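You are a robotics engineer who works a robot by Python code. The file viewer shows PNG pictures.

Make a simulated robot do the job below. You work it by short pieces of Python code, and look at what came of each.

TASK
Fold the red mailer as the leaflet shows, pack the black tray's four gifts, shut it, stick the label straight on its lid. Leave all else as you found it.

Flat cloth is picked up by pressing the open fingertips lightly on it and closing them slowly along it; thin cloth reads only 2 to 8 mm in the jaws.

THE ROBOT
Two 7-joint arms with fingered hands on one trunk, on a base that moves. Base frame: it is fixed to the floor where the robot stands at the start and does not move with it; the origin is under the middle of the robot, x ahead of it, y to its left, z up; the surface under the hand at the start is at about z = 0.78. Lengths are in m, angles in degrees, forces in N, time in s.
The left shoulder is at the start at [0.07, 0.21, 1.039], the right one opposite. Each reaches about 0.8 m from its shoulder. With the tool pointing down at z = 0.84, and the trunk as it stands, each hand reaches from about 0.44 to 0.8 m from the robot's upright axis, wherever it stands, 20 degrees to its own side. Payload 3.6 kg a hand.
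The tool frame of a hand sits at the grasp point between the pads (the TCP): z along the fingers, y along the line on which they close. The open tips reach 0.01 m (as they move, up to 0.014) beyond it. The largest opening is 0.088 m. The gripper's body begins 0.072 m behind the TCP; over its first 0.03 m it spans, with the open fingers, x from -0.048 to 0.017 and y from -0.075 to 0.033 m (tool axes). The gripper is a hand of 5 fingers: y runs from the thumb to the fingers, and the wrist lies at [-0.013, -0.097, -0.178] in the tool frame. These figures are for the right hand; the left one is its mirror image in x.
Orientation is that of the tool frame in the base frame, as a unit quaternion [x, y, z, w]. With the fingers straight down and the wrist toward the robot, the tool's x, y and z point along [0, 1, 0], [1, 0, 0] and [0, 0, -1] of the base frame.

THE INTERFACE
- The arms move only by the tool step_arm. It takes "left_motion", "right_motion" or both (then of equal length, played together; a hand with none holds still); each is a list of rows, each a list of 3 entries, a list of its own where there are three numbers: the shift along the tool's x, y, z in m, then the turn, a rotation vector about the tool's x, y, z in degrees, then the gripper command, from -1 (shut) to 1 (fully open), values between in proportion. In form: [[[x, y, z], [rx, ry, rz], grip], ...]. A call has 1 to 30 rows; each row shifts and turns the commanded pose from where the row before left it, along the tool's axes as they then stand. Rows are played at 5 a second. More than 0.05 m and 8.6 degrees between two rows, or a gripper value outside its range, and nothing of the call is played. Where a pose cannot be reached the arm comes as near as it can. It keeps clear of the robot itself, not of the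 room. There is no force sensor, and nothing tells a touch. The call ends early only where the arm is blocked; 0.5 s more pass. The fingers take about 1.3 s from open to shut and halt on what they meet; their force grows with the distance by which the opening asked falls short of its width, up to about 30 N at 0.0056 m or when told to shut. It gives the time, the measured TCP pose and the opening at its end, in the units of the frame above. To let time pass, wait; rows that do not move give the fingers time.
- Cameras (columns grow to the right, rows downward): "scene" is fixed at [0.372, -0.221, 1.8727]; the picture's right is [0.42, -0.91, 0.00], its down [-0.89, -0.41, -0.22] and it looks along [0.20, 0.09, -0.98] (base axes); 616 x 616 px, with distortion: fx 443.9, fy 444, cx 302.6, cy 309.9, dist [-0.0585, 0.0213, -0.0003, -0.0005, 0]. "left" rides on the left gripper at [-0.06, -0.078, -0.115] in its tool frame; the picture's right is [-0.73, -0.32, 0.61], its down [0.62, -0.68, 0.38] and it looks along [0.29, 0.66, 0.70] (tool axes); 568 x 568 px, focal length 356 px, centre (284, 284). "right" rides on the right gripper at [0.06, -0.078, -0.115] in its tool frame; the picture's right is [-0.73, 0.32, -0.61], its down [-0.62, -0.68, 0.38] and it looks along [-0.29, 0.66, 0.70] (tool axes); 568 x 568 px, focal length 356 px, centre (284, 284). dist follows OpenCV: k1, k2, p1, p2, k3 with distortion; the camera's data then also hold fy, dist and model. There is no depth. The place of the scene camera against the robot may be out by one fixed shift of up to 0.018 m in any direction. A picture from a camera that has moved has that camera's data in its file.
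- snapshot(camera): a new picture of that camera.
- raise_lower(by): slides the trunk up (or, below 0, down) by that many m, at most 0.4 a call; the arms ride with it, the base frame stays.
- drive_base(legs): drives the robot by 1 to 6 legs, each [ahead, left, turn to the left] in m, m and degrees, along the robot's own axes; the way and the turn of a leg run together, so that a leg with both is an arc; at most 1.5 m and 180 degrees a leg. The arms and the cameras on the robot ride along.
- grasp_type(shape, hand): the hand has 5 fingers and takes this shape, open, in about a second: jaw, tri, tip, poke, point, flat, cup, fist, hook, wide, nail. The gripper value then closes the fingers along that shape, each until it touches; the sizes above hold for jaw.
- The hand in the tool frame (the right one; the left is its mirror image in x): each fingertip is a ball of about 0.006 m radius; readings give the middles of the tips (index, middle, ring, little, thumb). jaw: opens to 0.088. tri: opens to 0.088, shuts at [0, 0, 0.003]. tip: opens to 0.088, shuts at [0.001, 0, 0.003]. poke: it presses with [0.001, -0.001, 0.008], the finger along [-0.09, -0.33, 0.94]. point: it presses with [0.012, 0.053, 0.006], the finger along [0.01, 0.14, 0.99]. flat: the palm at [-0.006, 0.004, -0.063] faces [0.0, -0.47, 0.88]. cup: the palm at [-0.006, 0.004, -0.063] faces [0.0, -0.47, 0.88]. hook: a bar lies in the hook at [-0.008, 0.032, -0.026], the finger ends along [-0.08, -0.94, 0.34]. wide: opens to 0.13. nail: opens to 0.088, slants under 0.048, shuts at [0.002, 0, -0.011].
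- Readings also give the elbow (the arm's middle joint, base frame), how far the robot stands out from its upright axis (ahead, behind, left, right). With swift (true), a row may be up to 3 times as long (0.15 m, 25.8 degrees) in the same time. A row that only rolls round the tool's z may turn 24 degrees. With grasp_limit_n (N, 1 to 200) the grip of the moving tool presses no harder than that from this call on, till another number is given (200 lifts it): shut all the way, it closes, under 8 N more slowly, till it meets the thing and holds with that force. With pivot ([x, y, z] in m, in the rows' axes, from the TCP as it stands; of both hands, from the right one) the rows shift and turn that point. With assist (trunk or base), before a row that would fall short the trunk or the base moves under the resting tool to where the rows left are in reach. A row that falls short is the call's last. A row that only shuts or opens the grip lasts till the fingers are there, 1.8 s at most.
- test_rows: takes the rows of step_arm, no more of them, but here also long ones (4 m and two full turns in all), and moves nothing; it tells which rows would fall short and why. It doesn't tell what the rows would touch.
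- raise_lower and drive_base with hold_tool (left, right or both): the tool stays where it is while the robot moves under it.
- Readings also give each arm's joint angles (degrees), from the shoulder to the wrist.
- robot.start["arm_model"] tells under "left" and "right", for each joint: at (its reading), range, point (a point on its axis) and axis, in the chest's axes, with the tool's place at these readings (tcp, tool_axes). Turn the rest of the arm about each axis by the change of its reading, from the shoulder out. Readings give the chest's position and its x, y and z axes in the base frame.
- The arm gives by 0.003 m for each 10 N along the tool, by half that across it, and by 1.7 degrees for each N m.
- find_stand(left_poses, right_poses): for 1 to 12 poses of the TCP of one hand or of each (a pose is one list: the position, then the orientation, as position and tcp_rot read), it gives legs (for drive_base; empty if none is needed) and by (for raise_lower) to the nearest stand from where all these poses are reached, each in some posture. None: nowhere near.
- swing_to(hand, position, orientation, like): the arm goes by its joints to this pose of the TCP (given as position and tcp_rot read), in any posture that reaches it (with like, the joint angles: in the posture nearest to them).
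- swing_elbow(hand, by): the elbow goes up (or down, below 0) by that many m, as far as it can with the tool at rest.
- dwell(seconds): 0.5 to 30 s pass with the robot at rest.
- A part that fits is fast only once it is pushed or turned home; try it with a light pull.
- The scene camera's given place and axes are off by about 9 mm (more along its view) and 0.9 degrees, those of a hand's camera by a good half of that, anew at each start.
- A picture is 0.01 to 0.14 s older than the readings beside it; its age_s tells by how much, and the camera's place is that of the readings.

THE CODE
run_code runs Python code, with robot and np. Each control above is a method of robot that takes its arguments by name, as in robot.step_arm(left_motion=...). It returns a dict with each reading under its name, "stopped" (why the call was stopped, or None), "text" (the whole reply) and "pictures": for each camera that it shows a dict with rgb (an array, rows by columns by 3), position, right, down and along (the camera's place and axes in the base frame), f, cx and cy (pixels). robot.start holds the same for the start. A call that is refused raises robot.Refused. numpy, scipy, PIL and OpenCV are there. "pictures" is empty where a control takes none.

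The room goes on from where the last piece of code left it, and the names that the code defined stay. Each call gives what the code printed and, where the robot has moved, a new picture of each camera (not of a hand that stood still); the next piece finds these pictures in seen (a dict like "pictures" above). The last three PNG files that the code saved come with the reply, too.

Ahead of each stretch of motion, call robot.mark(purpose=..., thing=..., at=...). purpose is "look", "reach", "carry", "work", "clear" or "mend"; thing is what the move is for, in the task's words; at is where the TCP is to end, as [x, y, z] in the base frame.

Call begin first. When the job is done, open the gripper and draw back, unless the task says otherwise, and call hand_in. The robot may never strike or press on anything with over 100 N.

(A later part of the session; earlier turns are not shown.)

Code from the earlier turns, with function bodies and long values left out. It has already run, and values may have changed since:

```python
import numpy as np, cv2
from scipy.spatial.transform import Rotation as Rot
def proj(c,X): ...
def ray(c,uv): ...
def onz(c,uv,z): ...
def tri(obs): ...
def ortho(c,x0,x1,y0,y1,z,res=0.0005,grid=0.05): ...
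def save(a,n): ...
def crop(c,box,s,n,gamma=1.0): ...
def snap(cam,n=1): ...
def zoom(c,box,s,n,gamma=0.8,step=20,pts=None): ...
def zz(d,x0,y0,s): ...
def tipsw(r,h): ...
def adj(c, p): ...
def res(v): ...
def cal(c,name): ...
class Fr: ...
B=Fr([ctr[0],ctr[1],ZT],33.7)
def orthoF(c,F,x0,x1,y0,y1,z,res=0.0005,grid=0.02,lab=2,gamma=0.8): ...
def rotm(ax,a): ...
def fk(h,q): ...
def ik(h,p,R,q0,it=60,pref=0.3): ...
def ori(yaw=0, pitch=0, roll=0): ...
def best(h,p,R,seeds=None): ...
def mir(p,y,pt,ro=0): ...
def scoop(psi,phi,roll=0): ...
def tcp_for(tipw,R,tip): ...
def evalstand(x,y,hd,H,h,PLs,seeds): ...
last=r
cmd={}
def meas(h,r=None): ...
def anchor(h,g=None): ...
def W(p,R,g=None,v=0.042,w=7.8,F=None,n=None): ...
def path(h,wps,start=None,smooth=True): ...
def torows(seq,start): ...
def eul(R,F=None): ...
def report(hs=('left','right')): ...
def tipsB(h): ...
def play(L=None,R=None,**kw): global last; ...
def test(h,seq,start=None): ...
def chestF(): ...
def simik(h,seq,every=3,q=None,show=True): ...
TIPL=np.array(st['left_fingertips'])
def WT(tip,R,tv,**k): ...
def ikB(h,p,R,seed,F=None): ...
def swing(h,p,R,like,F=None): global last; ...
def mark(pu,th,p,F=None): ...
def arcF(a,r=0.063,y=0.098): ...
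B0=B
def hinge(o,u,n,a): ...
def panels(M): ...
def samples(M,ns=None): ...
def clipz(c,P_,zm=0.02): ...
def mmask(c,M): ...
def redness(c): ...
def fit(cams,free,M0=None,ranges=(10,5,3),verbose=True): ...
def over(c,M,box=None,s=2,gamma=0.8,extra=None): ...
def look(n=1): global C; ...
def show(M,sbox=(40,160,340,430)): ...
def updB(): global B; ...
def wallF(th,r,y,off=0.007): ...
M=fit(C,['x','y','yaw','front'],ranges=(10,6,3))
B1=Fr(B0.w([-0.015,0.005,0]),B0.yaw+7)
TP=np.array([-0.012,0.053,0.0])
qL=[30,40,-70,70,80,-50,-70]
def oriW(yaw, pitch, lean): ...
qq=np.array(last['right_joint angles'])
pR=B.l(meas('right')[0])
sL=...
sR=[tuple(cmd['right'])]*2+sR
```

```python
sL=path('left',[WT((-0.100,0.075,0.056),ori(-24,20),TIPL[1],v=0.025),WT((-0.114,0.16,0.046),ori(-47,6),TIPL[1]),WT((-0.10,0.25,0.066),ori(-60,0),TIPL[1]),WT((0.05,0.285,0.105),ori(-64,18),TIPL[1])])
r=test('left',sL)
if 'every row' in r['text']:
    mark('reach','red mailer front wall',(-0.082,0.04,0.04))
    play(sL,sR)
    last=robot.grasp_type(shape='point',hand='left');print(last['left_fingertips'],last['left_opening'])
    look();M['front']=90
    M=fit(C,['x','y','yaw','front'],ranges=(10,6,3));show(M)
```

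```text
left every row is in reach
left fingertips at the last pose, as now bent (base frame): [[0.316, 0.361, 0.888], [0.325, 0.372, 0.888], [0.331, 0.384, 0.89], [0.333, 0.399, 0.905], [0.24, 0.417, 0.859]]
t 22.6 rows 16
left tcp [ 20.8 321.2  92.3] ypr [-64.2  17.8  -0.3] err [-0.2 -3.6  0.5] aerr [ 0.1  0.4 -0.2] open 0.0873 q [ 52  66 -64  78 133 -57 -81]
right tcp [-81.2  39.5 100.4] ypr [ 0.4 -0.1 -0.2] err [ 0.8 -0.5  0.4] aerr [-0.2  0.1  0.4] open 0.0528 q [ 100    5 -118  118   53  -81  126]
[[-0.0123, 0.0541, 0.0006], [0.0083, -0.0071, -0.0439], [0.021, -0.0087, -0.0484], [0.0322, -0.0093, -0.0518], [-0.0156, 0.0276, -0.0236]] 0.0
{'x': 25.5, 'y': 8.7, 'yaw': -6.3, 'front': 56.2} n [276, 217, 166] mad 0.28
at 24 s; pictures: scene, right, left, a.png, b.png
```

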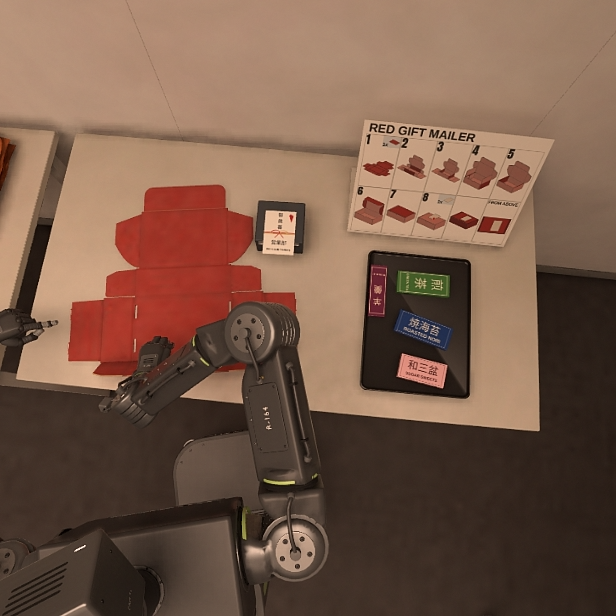

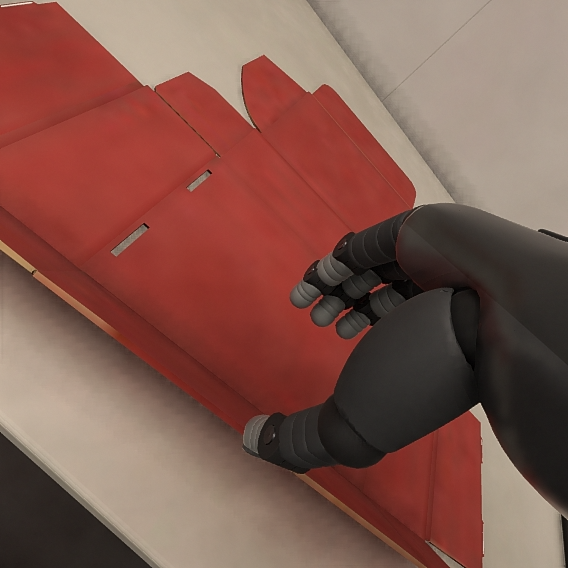

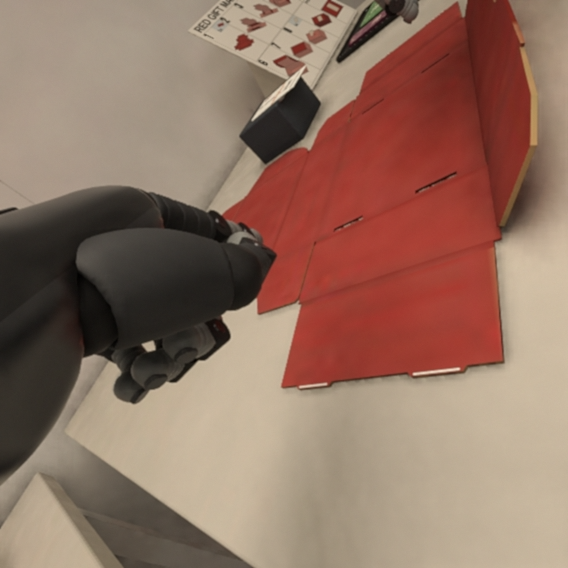

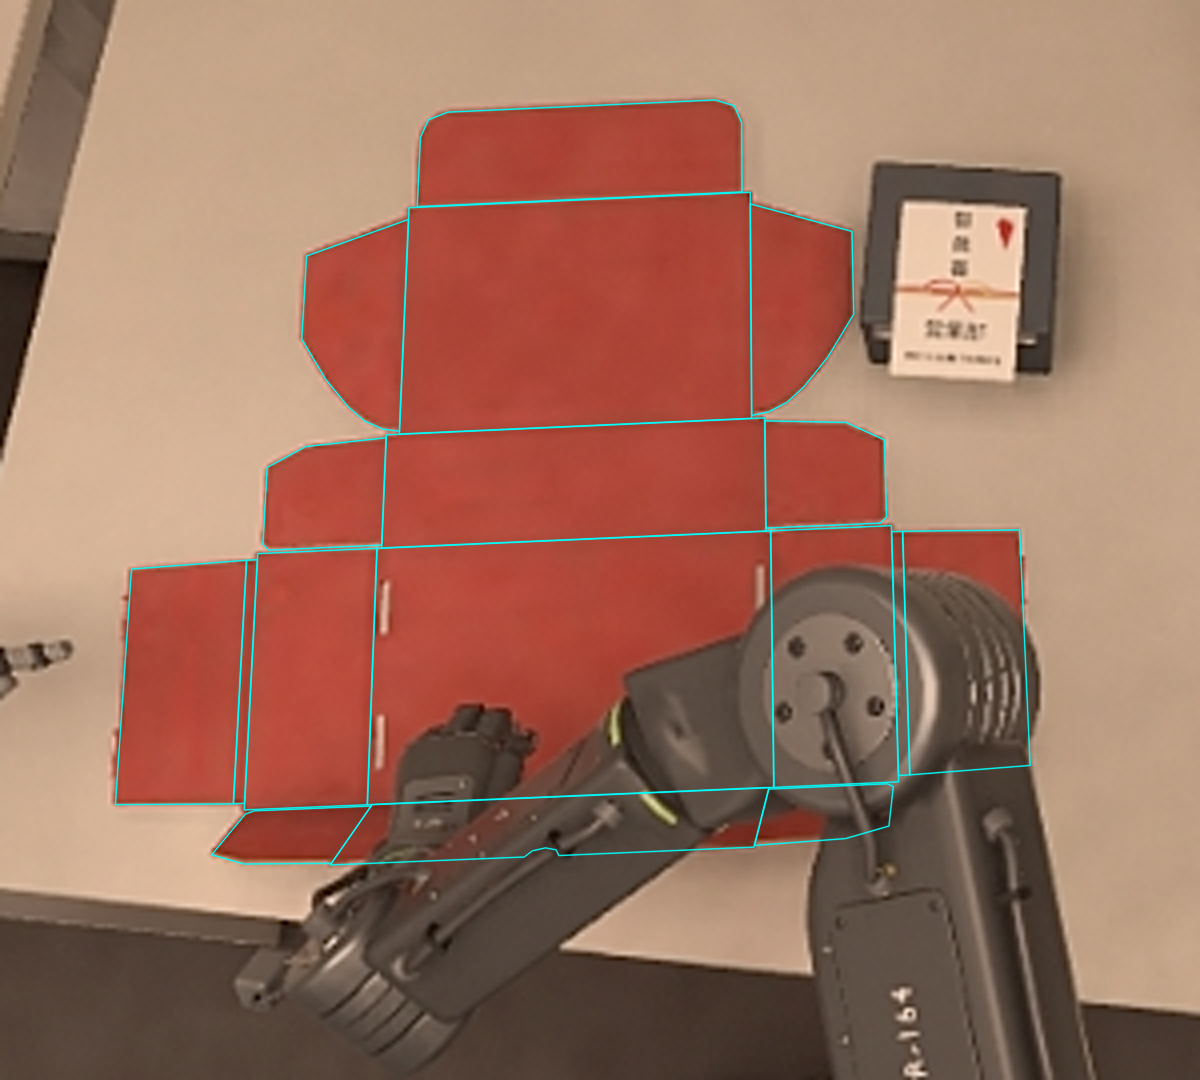

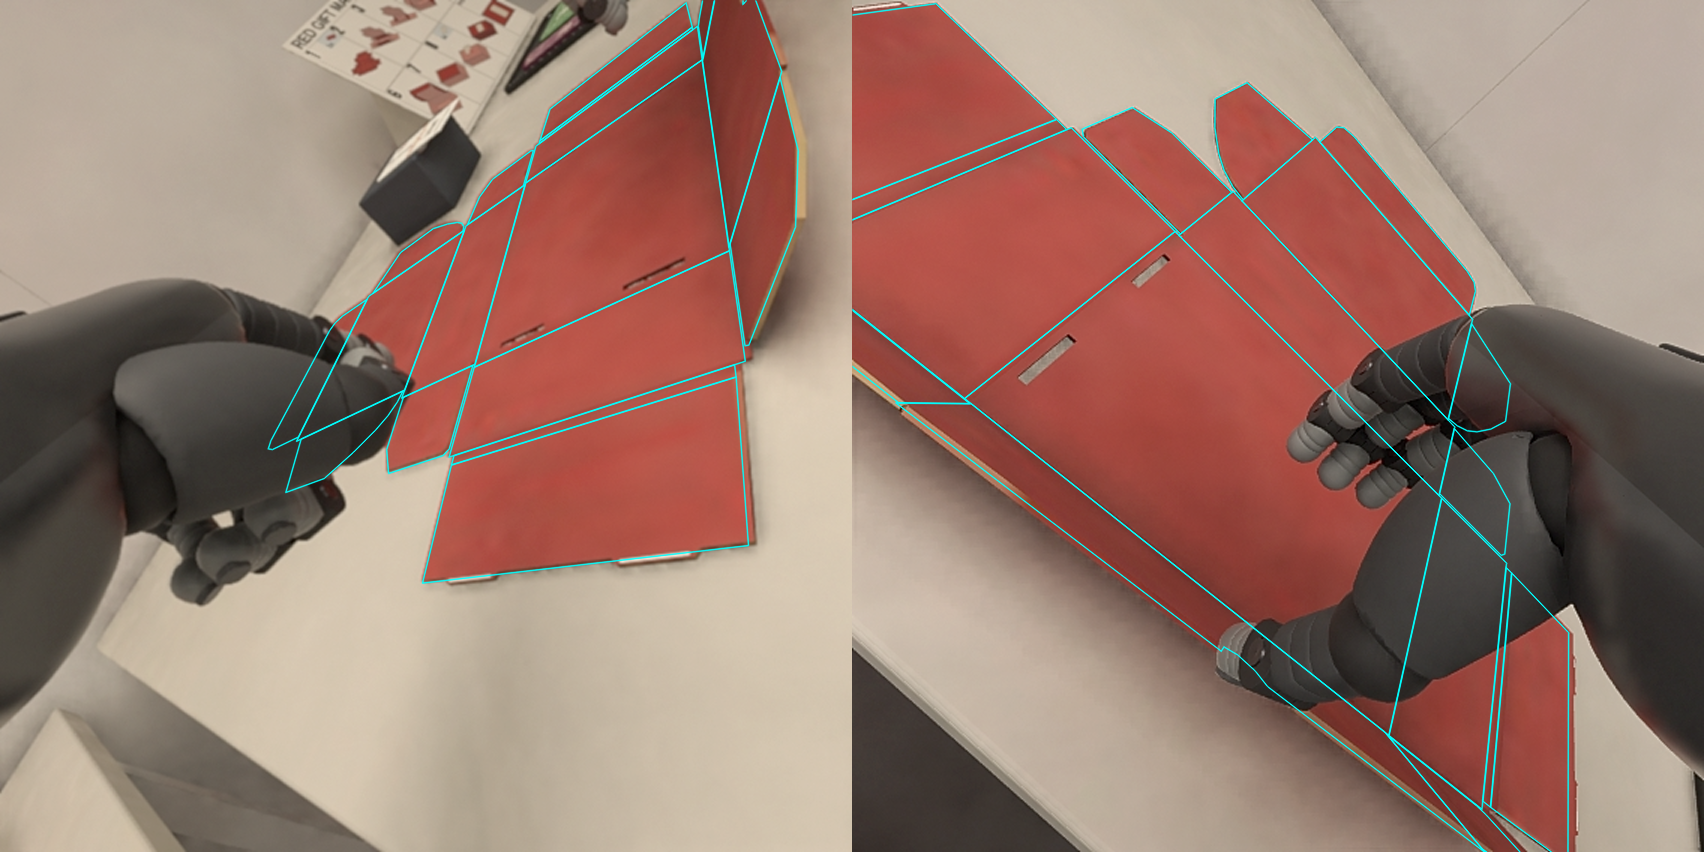

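```python
updB();TP=np.array(last['left_fingertips'][0]);TR=np.array(last['right_fingertips']);print(TR)
sL=path('left',[WT((0.042,0.12,0.06),ori(-68,6),TP),WT((0.042,0.045,0.02),ori(-68,4),TP,v=0.03),WT((0.042,0.043,0.002),ori(-68,4),TP,v=0.007)])
sR=path('right',[WT((-0.125,0.03,0.092),ori(14,18),TR[1],v=0.03),WT((-0.146,0.03,0.066),ori(16,27),TR[1],v=0.02),WT(wallF(56,0.062,0.03,0.017),ori(16,29),TR[1],v=0.015)])
wp=[WT(wallF(a,0.062,0.03,0.008),ori(16,p),TR[1],v=0.014) for a,p in ((62,28),(80,24),(100,18),(120,13),(145,7))]
sR2=path('right',wp,start=sR[-1])
simik('left',sL,3);simik('right',sR+sR2,2);test('left',sL);test('right',sR+sR2)
for p,R,g in sR+sR2: print((B.l(p+TR[[0,2,4]]@R.T)*1000).round().ravel())
```

```text
[[ 0.0053  0.0315  0.0043]
 [-0.009   0.0326  0.0033]
 [-0.0228  0.0326  0.0004]
 [-0.036   0.0348 -0.0102]
 [-0.0007 -0.0331  0.0032]]
0 [ 56.  61. -67.  78. 127. -55. -75.] e0.0 a0.0 m25 elb [-339.  421.  292.] wr [-53. 407. 231.]
3 [ 63.  47. -76.  77. 111. -53. -60.] e0.0 a0.0 m28 elb [-272.  376.  281.] wr [  1. 289. 222.]
6 [ 62.  38. -80.  78. 101. -46. -49.] e0.0 a0.0 m34 elb [-246.  341.  260.] wr [  4. 206. 189.]
9 [ 59.  36. -79.  75.  99. -46. -51.] e0.0 a0.0 m35 elb [-247.  333.  247.] wr [  4. 203. 169.]
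min margin 25.9 bad 0
0 [ 109.   -5. -127.  123.   50.  -78.  140.] e0.0 a0.0 m3 elb [-123. -184.  460.] wr [-238.    1.  264.]
2 [ 115.  -23. -136.  128.   43.  -81.  163.] e3.8 a2.2 m0 elb [-169. -100.  478.] wr [-293.  -18.  226.]
4 [ 106.  -23. -143.  126.   39.  -81.  172.] e32.6 a17.8 m0 elb [-155. -101.  433.] wr [-295.  -37.  184.]
6 [ 100.  -23. -147.  121.   34.  -81.  172.] e31.0 a19.2 m0 elb [-150. -102.  404.] wr [-290.  -35.  156.]
8 [ 106.  -23. -147.  122.   34.  -81.  168.] e22.5 a10.3 m0 elb [-153. -102.  430.] wr [-274.  -35.  171.]
10 [ 108.  -19. -143.  122.   32.  -81.  157.] e0.3 a0.1 m0 elb [-146. -120.  443.] wr [-260.  -24.  191.]
12 [  97.   -0. -132.  118.   28.  -79.  134.] e0.0 a0.0 m2 elb [-106. -209.  399.] wr [-218.  -20.  206.]
14 [  90.    8. -124.  112.   30.  -74.  118.] e0.0 a0.0 m6 elb [-101. -251.  362.] wr [-180.  -15.  207.]
min margin 0.0 bad 8
left every row is in reach
left fingertips at the last pose, as now bent (base frame): [[0.458, 0.175, 0.785], [0.422, 0.231, 0.825], [0.429, 0.243, 0.829], [0.436, 0.251, 0.833], [0.435, 0.19, 0.807]]
right right hand would fall short: row 3, 4, 5, 6, 7 (row 3: joint 2, 6 at its end (1 is at the shoulder); short by 0.007 m and 3.0 degrees; another posture of the arm reaches the last pose; with assist the robot looks for a place from which the rows are in reach)
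right fingertips at the last pose, as now bent (base frame): [[0.385, 0.139, 0.825], [0.395, 0.128, 0.826], [0.405, 0.119, 0.829], [0.415, 0.11, 0.839], [0.342, 0.091, 0.818]]
[ -94.   39.   97.  -90.   11.  101. -157.   25.   91.]
[-114.   42.   95. -109.   14.   98. -176.   24.   82.]
[-130.   44.   90. -124.   16.   94. -189.   23.   71.]
[-144.   44.   78. -137.   16.   82. -200.   22.   53.]
[-150.   44.   63. -143.   16.   67. -205.   22.   35.]
[-147.   44.   52. -140.   16.   56. -200.   22.   22.]
[-135.   44.   41. -128.   16.   45. -188.   22.   11.]
[-125.   44.   49. -118.   16.   53. -178.   22.   20.]
[-114.   44.   56. -107.   16.   59. -169.   22.   28.]
[-102.   44.   60.  -95.   16.   64. -158.   21.   36.]
[ -89.   44.   62.  -82.   16.   66. -147.   21.   42.]
[ -76.   44.   61.  -69.   17.   65. -135.   21.   44.]
[ -63.   44.   58.  -55.   17.   62. -122.   20.   44.]
[ -52.   43.   52.  -43.   17.   56. -111.   20.   41.]
[ -41.   43.   42.  -32.   17.   46. -101.   20.   35.]
at 24 s; pictures: scene
```

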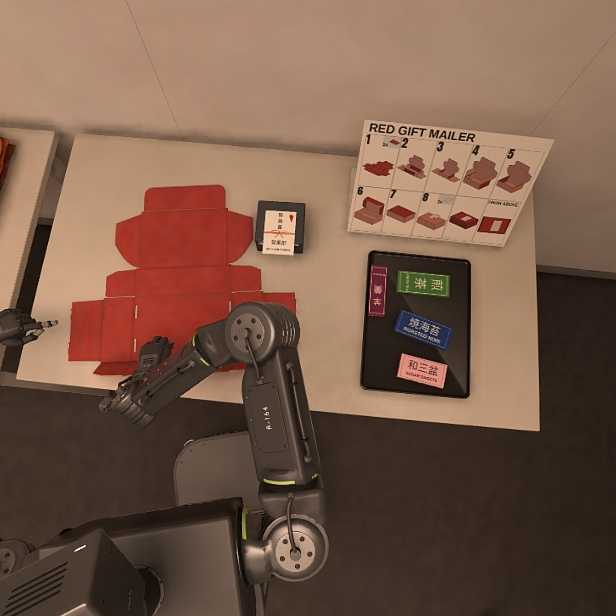

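```python
def touch(o,u,n,e,R,tips,r,s,off,ref=1):
    # plane through o, along u (radius) and e (hinge); n = side on which the hand is
    t=tips@R.T; p=np.array(o)+r*np.array(u)+s*np.array(e)-t[ref]
    n=np.array(n); d=((p+t-o)@n).min(); return p+(off-d)*n
def TF(a,r,y,R,tips,off=0.007,ref=1,**k):
    a=np.radians(a);return W(touch((-0.082,0,0.001),(-np.cos(a),0,np.sin(a)),(-np.sin(a),0,-np.cos(a)),(0,1,0),R,tips,r,y,off,ref),R,**k)
sL=path('left',[WT((0.042,0.10,0.06),ori(-68,6),TP),WT((0.044,0.012,0.02),ori(-68,4),TP,v=0.03),WT((0.044,0.01,0.002),ori(-68,4),TP,v=0.007)])
yy=-0.03
sR=path('right',[WT((-0.118,-0.015,0.094),ori(22,8),TR[1],v=0.03),WT((-0.150,yy,0.068),ori(28,18),TR[1],v=0.02),TF(56,0.06,yy,ori(28,20),TR[:4],0.016,v=0.015)])
wp=[TF(a,0.061,yy,ori(28-(a-56)*0.1,p),TR[:4],0.007,v=0.014) for a,p in ((62,20),(80,19),(100,16),(120,12),(145,7))]
sR2=path('right',wp,start=sR[-1])
simik('right',sR+sR2,2);test('right',sR+sR2)
for p,R,g in sR+sR2: print((B.l(p+TR[[0,2,3,4]]@R.T)*1000).round().ravel())
```

```text
0 [ 106.    4. -125.  126.   47.  -77.  132.] e0.0 a0.0 m4 elb [-110. -230.  447.] wr [-224.  -25.  272.]
2 [ 107.    4. -134.  138.   28.  -80.  137.] e0.0 a0.0 m1 elb [-110. -234.  448.] wr [-264.  -80.  252.]
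4 [ 114.  -23. -147.  142.   20.  -81.  171.] e35.9 a7.3 m0 elb [-163. -103.  469.] wr [-313. -102.  217.]
6 [ 105.  -21. -147.  139.   14.  -81.  166.] e76.0 a15.7 m0 elb [-146. -113.  427.] wr [-326.  -96.  197.]
8 [ 33.  36. -91. 135. -22. -81.  75.] e0.3 a0.1 m0 elb [-249. -407.  156.] wr [-294. -118.  168.]
10 [ 20.  33. -72. 135. -19. -79.  61.] e0.0 a0.0 m1 elb [-293. -397.  125.] wr [-273. -112.  187.]
12 [ 11.  25. -56. 133. -14. -79.  46.] e0.0 a0.0 m1 elb [-326. -365.   99.] wr [-244. -103.  202.]
14 [  5.  13. -44. 128. -12. -81.  31.] e0.0 a0.0 m0 elb [-354. -314.   80.] wr [-210.  -94.  209.]
16 [  1.  -0. -32. 122. -14. -81.  17.] e0.0 a0.0 m0 elb [-381. -246.   73.] wr [-177.  -83.  206.]
min margin 0.0 bad 4
right right hand would fall short: row 5, 6, 7, 8 (row 5: joint 3, 4, 6 at its end (1 is at the shoulder); short by 0.015 m and 3.0 degrees; another posture of the arm reaches the last pose; with assist the robot looks for a place from which the rows are in reach)
right fingertips at the last pose, as now bent (base frame): [[0.413, 0.085, 0.824], [0.423, 0.075, 0.825], [0.433, 0.066, 0.828], [0.443, 0.057, 0.838], [0.372, 0.034, 0.817]]
[ -92.   18.   96.  -86.  -10.  100.  -82.  -22.  111. -154.    1.   94.]
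[-111.    5.   95. -102.  -22.   99.  -97.  -34.  109. -171.  -20.   89.]
[-128.   -4.   92. -117.  -30.   96. -111.  -42.  107. -185.  -34.   83.]
[-144.  -13.   83. -132.  -38.   87. -127.  -50.   98. -199.  -45.   70.]
[-156.  -18.   71. -143.  -43.   75. -138.  -55.   85. -209.  -51.   53.]
[-157.  -18.   58. -144.  -43.   62. -139.  -55.   73. -209.  -52.   39.]
[-155.  -18.   45. -142.  -43.   49. -138.  -55.   60. -207.  -52.   25.]
[-150.  -18.   31. -137.  -43.   35. -132.  -55.   46. -201.  -52.   10.]
[-140.  -18.   41. -127.  -43.   45. -123.  -55.   56. -191.  -51.   20.]
[-130.  -18.   49. -117.  -43.   53. -113.  -55.   64. -182.  -50.   29.]
[-118.  -17.   56. -106.  -43.   60. -102.  -55.   71. -171.  -49.   36.]
[-106.  -17.   60.  -94.  -43.   65.  -89.  -55.   75. -159.  -49.   42.]
[ -92.  -17.   62.  -81.  -43.   66.  -76.  -55.   77. -147.  -48.   45.]
[ -78.  -17.   60.  -67.  -43.   64.  -63.  -55.   75. -134.  -47.   46.]
[ -65.  -17.   57.  -54.  -43.   61.  -50.  -55.   72. -122.  -46.   45.]
[ -53.  -17.   51.  -43.  -43.   55.  -38.  -55.   65. -111.  -45.   41.]
[ -42.  -17.   41.  -32.  -43.   45.  -27.  -55.   55. -100.  -43.   34.]
at 24 s; pictures: scene
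```

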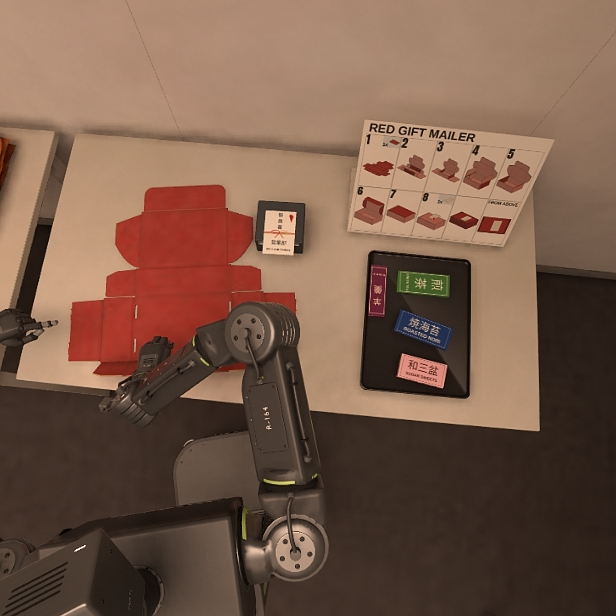

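```python
yy=-0.015
def edgeF(a,R,tips,y,gap=0.0,dz=0.013,**k):
    a=np.radians(a);e=np.array([-0.082-0.076*np.cos(a),y,0.001+0.076*np.sin(a)])
    t=tips@R.T;p=e-t[1]+[0,0,-dz];p[0]=e[0]-0.0075-gap-t[:,0].max();return W(p,R,**k)
Rr=ori(14,4)
sR=path('right',[WT((-0.125,0.0,0.092),ori(11,3),TR[1],v=0.03),edgeF(56,Rr,TR[:4],yy,0.009,-0.005,v=0.02),edgeF(56,Rr,TR[:4],yy,0.005,v=0.012)])
wp=[edgeF(a,Rr,TR[:4],yy,v=0.014) for a in (62,76,90)]+[TF(a,0.063,yy,Rr,TR[:4],0.007,v=0.014) for a in (105,125,145)]
sR2=path('right',wp,start=sR[-1])
simik('right',sR+sR2,2);test('right',sR+sR2)
for p,R,g in sR+sR2: print((B.l(p+TR[[0,2,3,4]]@R.T)*1000).round().ravel())
```

```text
0 [ 108.   -0. -125.  124.   52.  -76.  136.] e0.0 a0.0 m4 elb [-116. -208.  456.] wr [-230.   -9.  274.]
2 [ 110.   -5. -130.  133.   46.  -78.  146.] e0.0 a0.0 m3 elb [-124. -185.  466.] wr [-273.  -40.  259.]
4 [ 105.   -6. -134.  134.   39.  -81.  149.] e0.0 a0.0 m0 elb [-119. -179.  439.] wr [-285.  -53.  233.]
6 [ 103.   -2. -134.  132.   37.  -80.  144.] e0.0 a0.0 m0 elb [-112. -199.  426.] wr [-269.  -53.  227.]
8 [ 102.    3. -132.  130.   36.  -78.  137.] e0.0 a0.0 m2 elb [-106. -228.  424.] wr [-244.  -53.  235.]
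10 [ 100.    9. -129.  127.   35.  -76.  129.] e0.0 a0.0 m4 elb [-102. -256.  413.] wr [-218.  -53.  236.]
12 [  96.   13. -126.  122.   33.  -75.  122.] e0.0 a0.0 m6 elb [-101. -279.  393.] wr [-192.  -53.  230.]
14 [  90.   16. -123.  118.   31.  -73.  116.] e0.0 a0.0 m7 elb [-102. -295.  364.] wr [-171.  -53.  215.]
min margin 0.0 bad 0
right every row is in reach
right fingertips at the last pose, as now bent (base frame): [[0.408, 0.099, 0.825], [0.417, 0.089, 0.826], [0.427, 0.079, 0.829], [0.436, 0.07, 0.839], [0.362, 0.053, 0.821]]
[-101.   25.   95.  -96.   -3.   99.  -93.  -16.  109. -164.   11.   95.]
[-124.   16.   92. -118.  -11.   96. -114.  -24.  107. -186.   -1.   90.]
[-141.    7.   85. -134.  -21.   89. -130.  -33.   99. -202.  -13.   82.]
[-152.   -1.   72. -145.  -28.   76. -140.  -41.   86. -214.  -22.   69.]
[-153.   -1.   61. -145.  -28.   64. -141.  -41.   75. -214.  -23.   57.]
[-149.   -1.   50. -142.  -28.   54. -137.  -41.   65. -210.  -23.   47.]
[-137.   -1.   54. -129.  -28.   58. -125.  -41.   69. -198.  -23.   51.]
[-125.   -1.   59. -117.  -28.   63. -112.  -41.   74. -186.  -23.   56.]
[-112.   -1.   62. -104.  -28.   66. -100.  -41.   77. -173.  -23.   59.]
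[ -99.   -1.   63.  -91.  -28.   67.  -86.  -41.   78. -160.  -23.   60.]
[ -85.   -1.   64.  -78.  -28.   68.  -73.  -41.   78. -146.  -23.   60.]
[ -72.   -1.   62.  -65.  -28.   66.  -60.  -41.   77. -134.  -23.   59.]
[ -60.   -1.   57.  -52.  -28.   61.  -48.  -41.   72. -121.  -23.   54.]
[ -49.   -1.   51.  -41.  -28.   55.  -37.  -41.   66. -110.  -23.   48.]
[ -39.   -1.   42.  -31.  -28.   46.  -27.  -41.   56. -100.  -23.   38.]
at 24 s; pictures: scene
```

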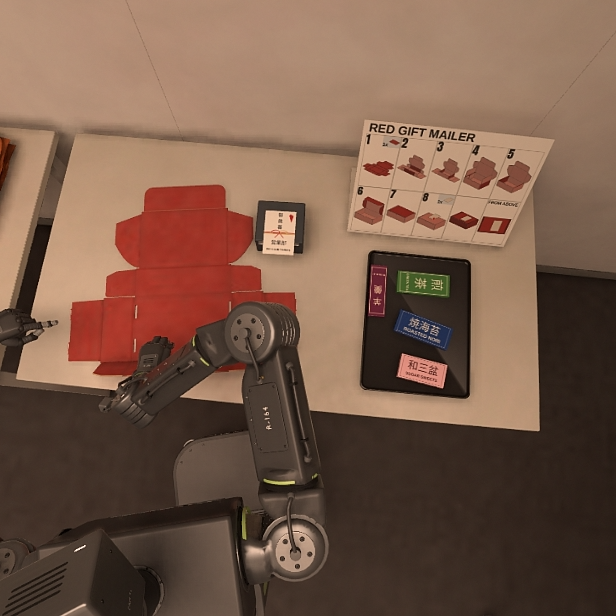

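```python
n=max(len(sL),len(sR));sRf=[tuple(cmd['right'])]*(n-len(sR))+sR+sR2
mark('work','red mailer front wall',B.l(sRf[-1][0]))
play(sL,sRf);print(tipsB('left')[0],tipsB('right'))
look();M['front']=145
M=fit(C,['x','y','yaw','front'],ranges=(10,6,3));show(M)
```

```text
t 28.7 rows 19
left tcp [32.2 63.2  1.2] ypr [-68.    4.2  -0. ] err [-2.9 -1.5  2.4] aerr [-0.1 -0.   0. ] open 0.0 q [ 64  34 -86  78  99 -41 -45]
right tcp [-69.7 -14.3  48. ] ypr [14.   4.2 -0.2] err [-1.3 -0.1  4.1] aerr [-0.2 -0.3 -0. ] open 0.0527 q [  96   13 -128  119   33  -71  121]
[40.6  8.6  4.5] [[ -40.2   -1.5   46. ]
 [ -37.3  -15.8   47.5]
 [ -32.6  -28.5   50.1]
 [ -28.1  -41.    60.9]
 [-101.3  -22.9   42.4]]
{'x': 65.8, 'y': 2.1, 'yaw': -4.4, 'front': 142.5} n [279, 138, 155] mad 0.36
at 29 s; pictures: scene, right, left, a.png, b.png
```

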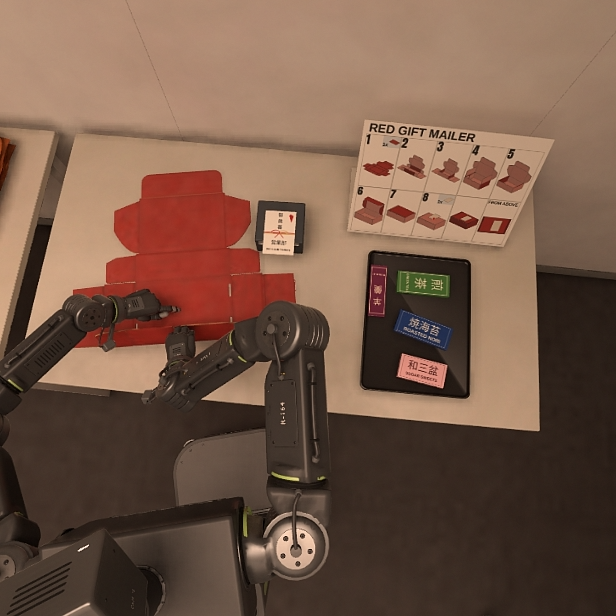

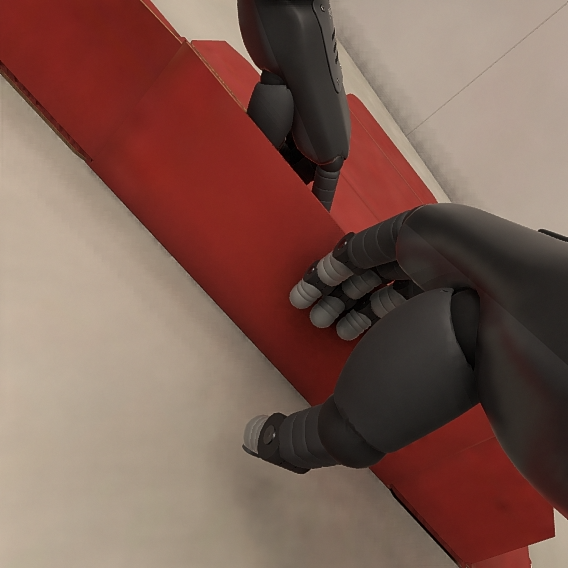

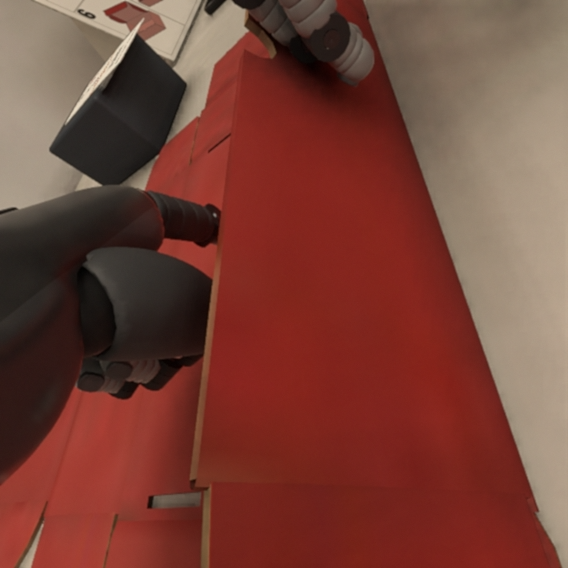

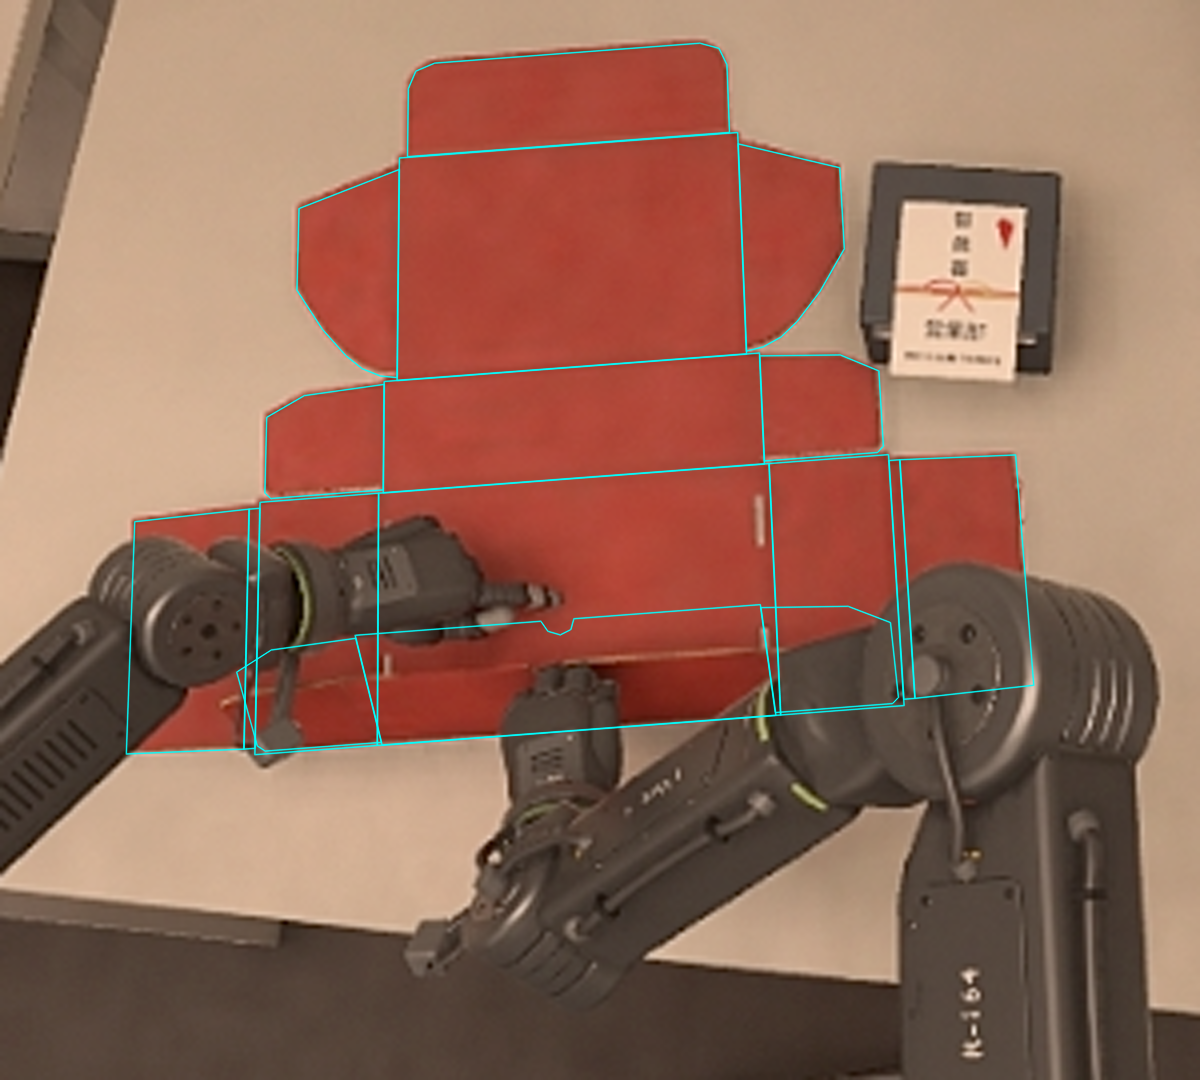

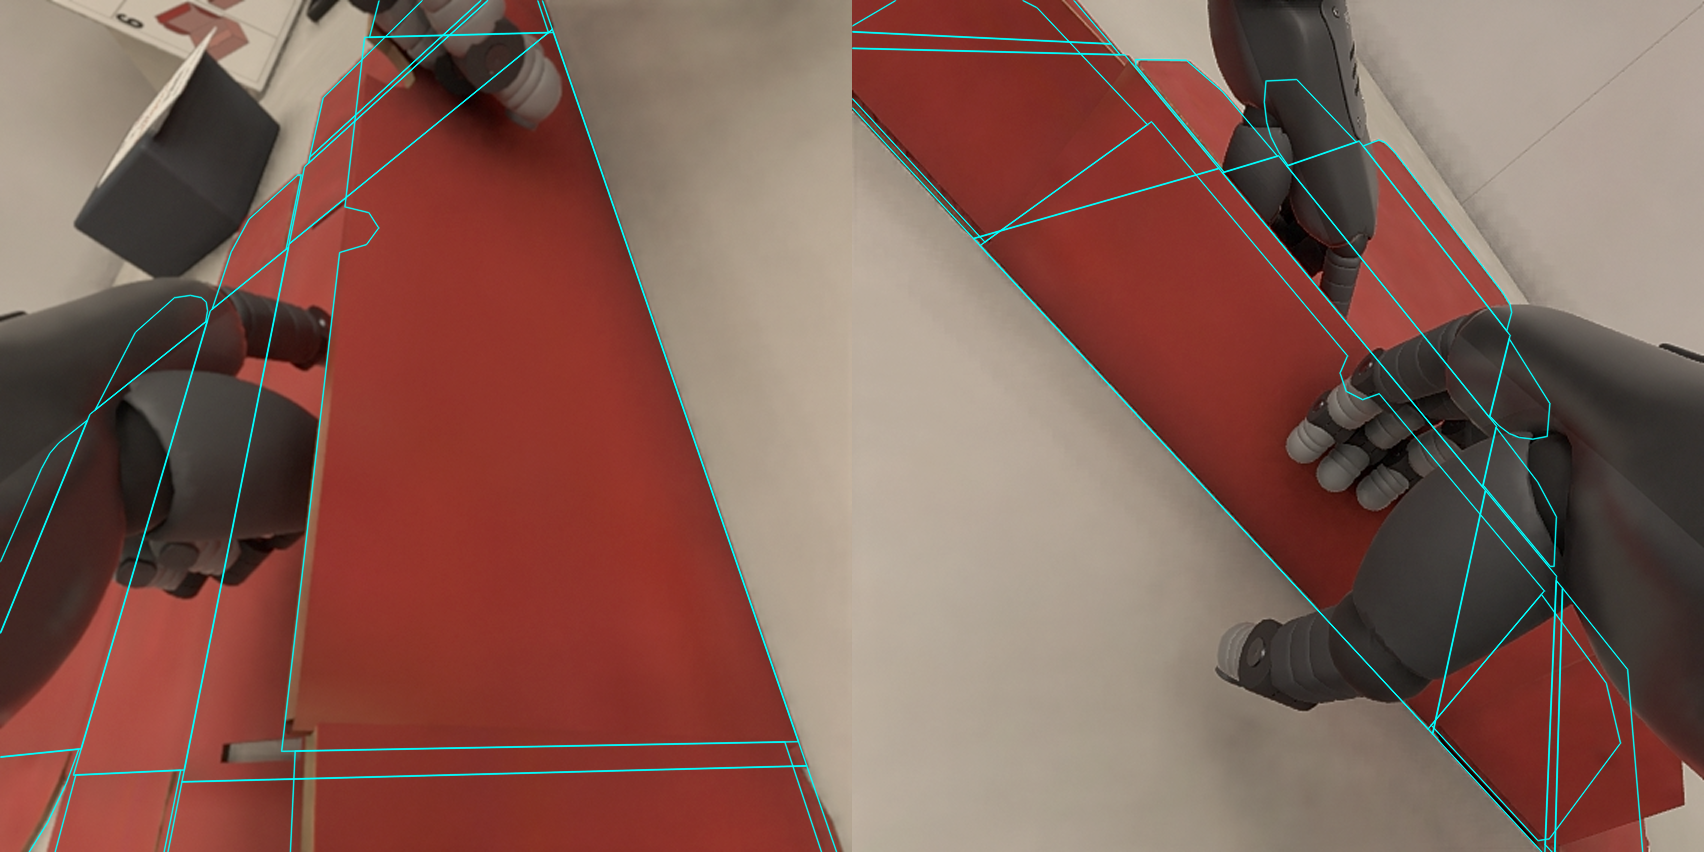

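```python
updB()
def onplane(c,uv,p,n):
    o,d=ray(c,uv);p=np.array(p);n=np.array(n);return o+d*((p-o)@n)/(d@n)
X=B.l(onplane(C['left'],(194,484),B.w((0,0.123,0)),B.R[:,1]))*1000;print(X,180-np.degrees(np.arctan2(X[2]-1,X[0]+82)))
M['front']=116
print(tipsB('left')[0],tipsB('right'))
save(np.hstack([over(C['left'],M,None,1.5),over(C['right'],M,None,1.5)]),'b.png')
zoom(C['right'],(0,0,240,200),5,'a.png',gamma=0.6,step=0);zoom(C['right'],(360,400,568,568),5,'c.png',gamma=0.6,step=0)
```

```text
[-54.2677 123.      71.7685] 111.39887851347906
[ 0.1 10.8  4.5] [[ -81.     3.4   46. ]
 [ -78.5  -11.    47.5]
 [ -74.3  -23.9   50.1]
 [ -70.1  -36.5   60.9]
 [-142.8  -16.    42.4]]
at 29 s; pictures: b.png, a.png, c.png
```

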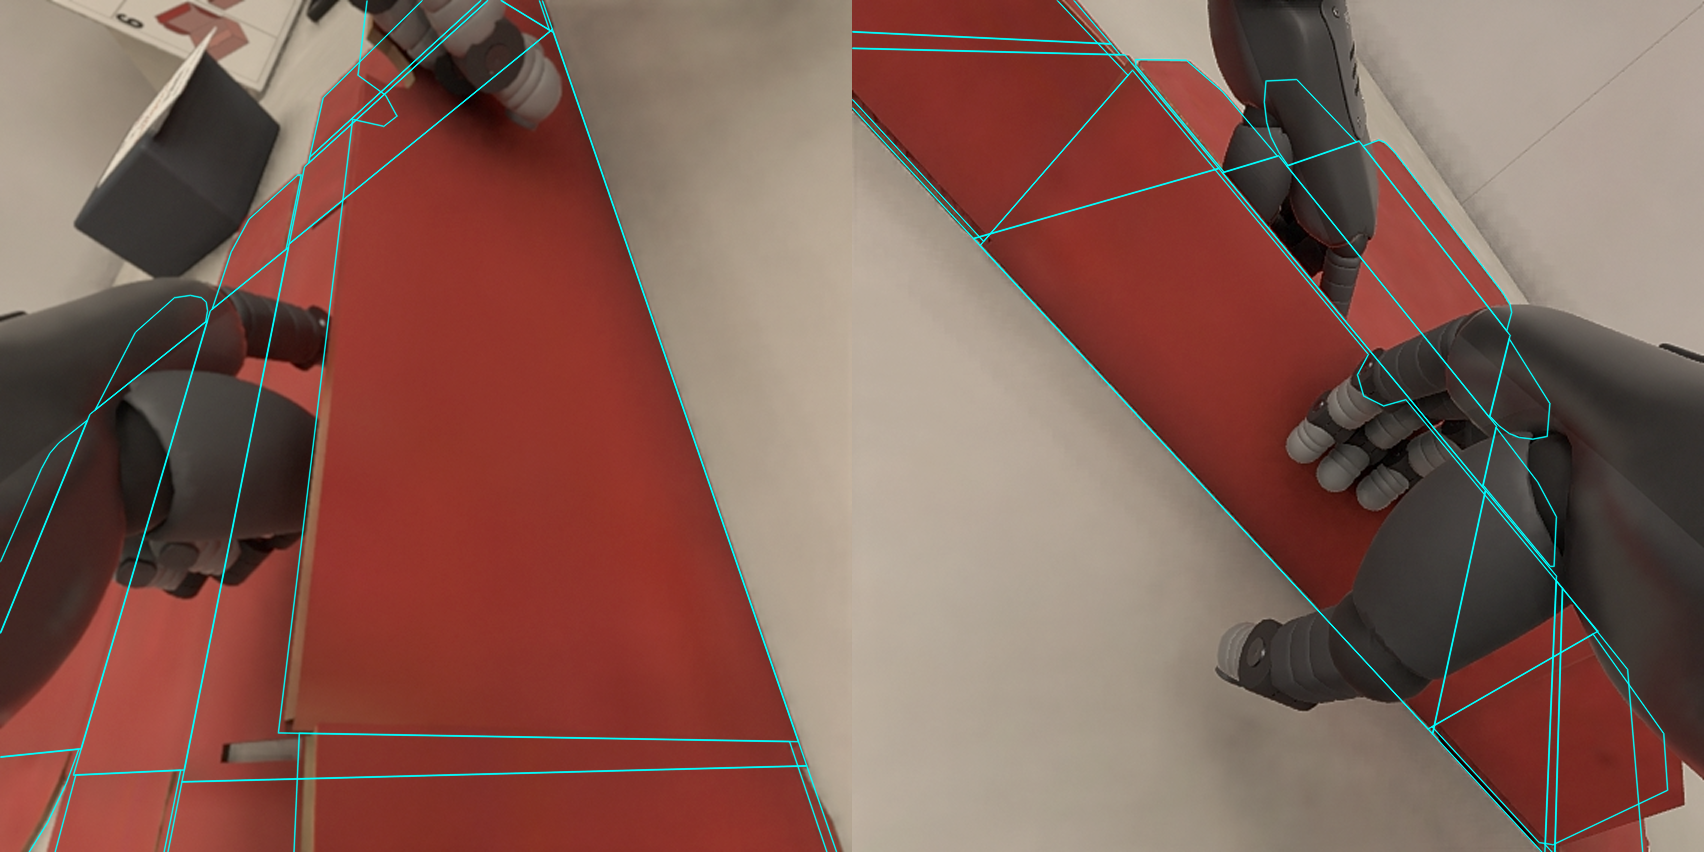

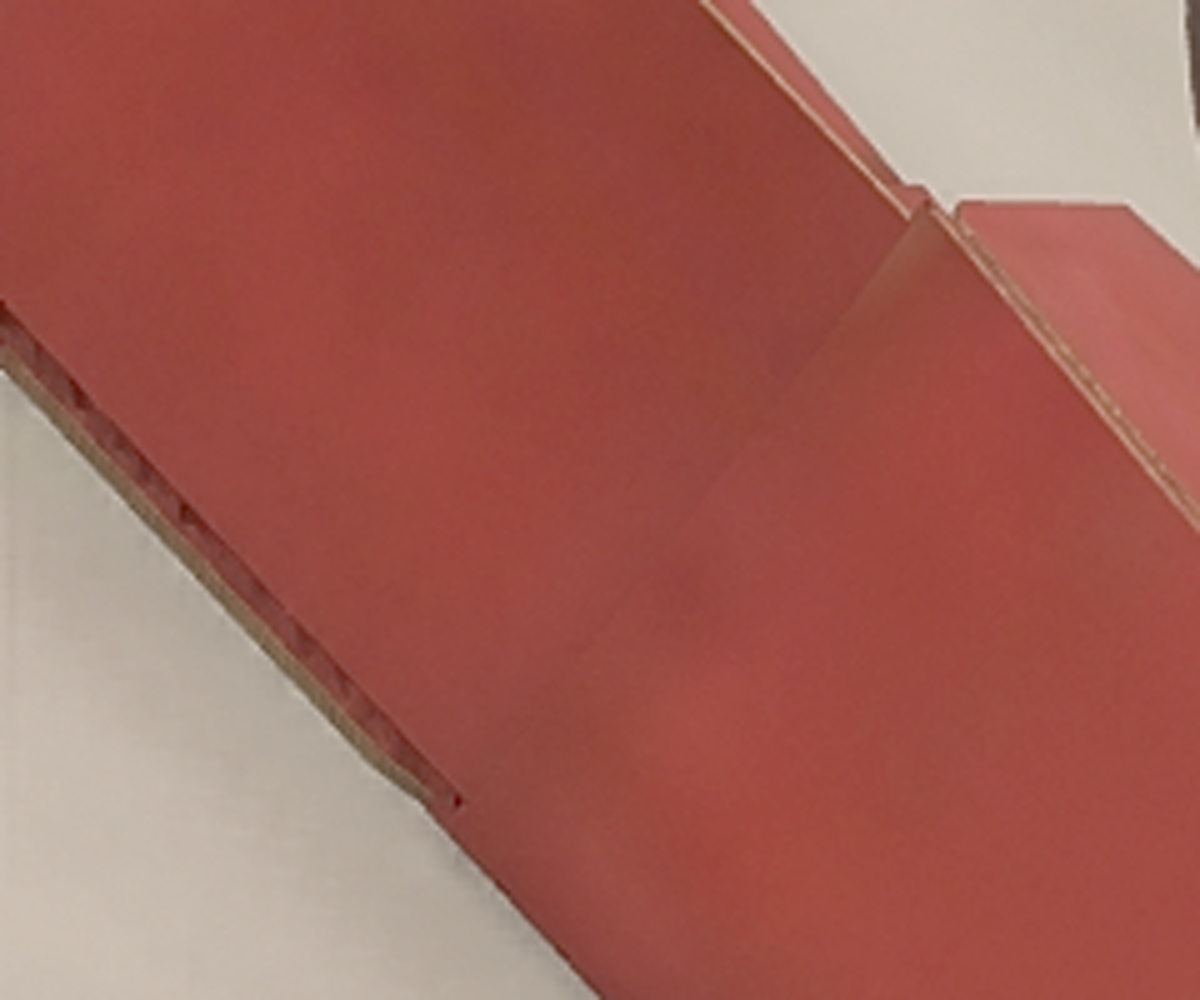

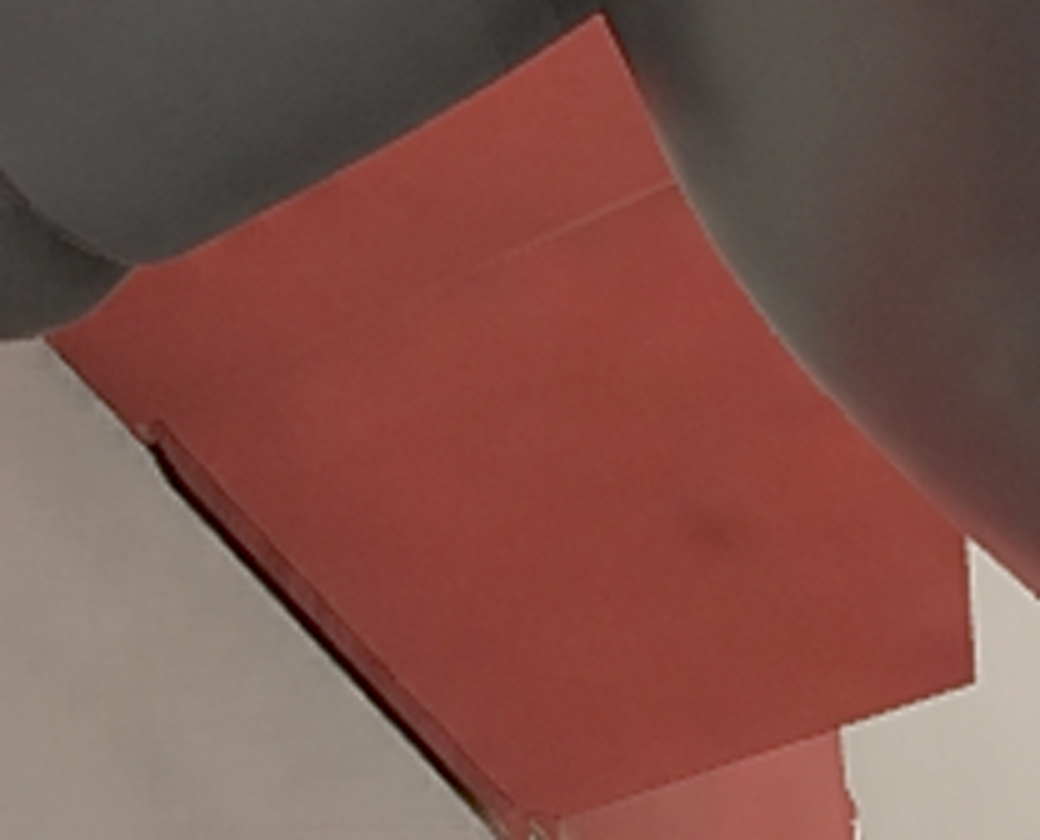

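```python
tl_=B.l(cmd['left'][0]+cmd['left'][1]@TP);print(tl_)
sL=path('left',[WT((tl_[0],tl_[1],-0.004),oriW(-88,4,-9),TP,n=3)])
Rr=B.R.T@cmd['right'][1]
sR=path('right',[TF(106,0.055,-0.011,Rr,TR[:4],0.009,v=0.008),TF(107,0.064,-0.011,Rr,TR[:4],0.009,v=0.008)])
sR=[tuple(cmd['right'])]*max(0,len(sL)-len(sR))+sR
sR+=path('right',[TF(a,0.064,-0.011,Rr,TR[:4],0.007,v=0.010) for a in (115,128,142)],start=sR[-1])
simik('left',sL,3)
mark('mend','red mailer front wall',B.l(sR[-1][0]))
play(sL,sR);print(tipsB('left')[0],tipsB('right'))
look();M['front']=140
M=fit(C,['x','y','yaw'],ranges=(10,6,3));show(M)
```

```text
[0.0036 0.0121 0.002 ]
0 [ 63.  29. -82.  66. 107. -51. -58.] e0.0 a0.0 m30 elb [-251.  309.  249.] wr [ -3. 177. 167.]
2 [ 65.  15. -80.  38. 116. -70. -80.] e0.0 a0.0 m10 elb [-221.  241.  251.] wr [ 49. 176. 158.]
min margin 10.8 bad 0
t 30.9 rows 8
left tcp [12.7 66.2 -1.6] ypr [-87.9   4.9  -8.9] err [-0.7 -0.3  7.2] aerr [-1.2 -0.1  0.3] open 0.0 q [ 64  17 -78  43 115 -70 -78]
right tcp [-71.2 -11.5  49.1] ypr [12.1  4.2 -0.2] err [-1.4 -2.4  2.2] aerr [-0.2 -0.3 -0. ] open 0.0524 q [  97   14 -128  113   35  -65  116]
[ 2.9 11.8  4.7] [[ -41.3    0.4   47.1]
 [ -38.3  -14.4   48.1]
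 [ -34.8  -27.    50.9]
 [ -30.4  -39.5   62. ]
 [-103.1  -19.1   43.5]]
{'x': 67.0, 'y': 2.0, 'yaw': -4.4} n [261, 151, 165] mad 0.5
at 31 s; pictures: scene, right, left, a.png, b.png
```

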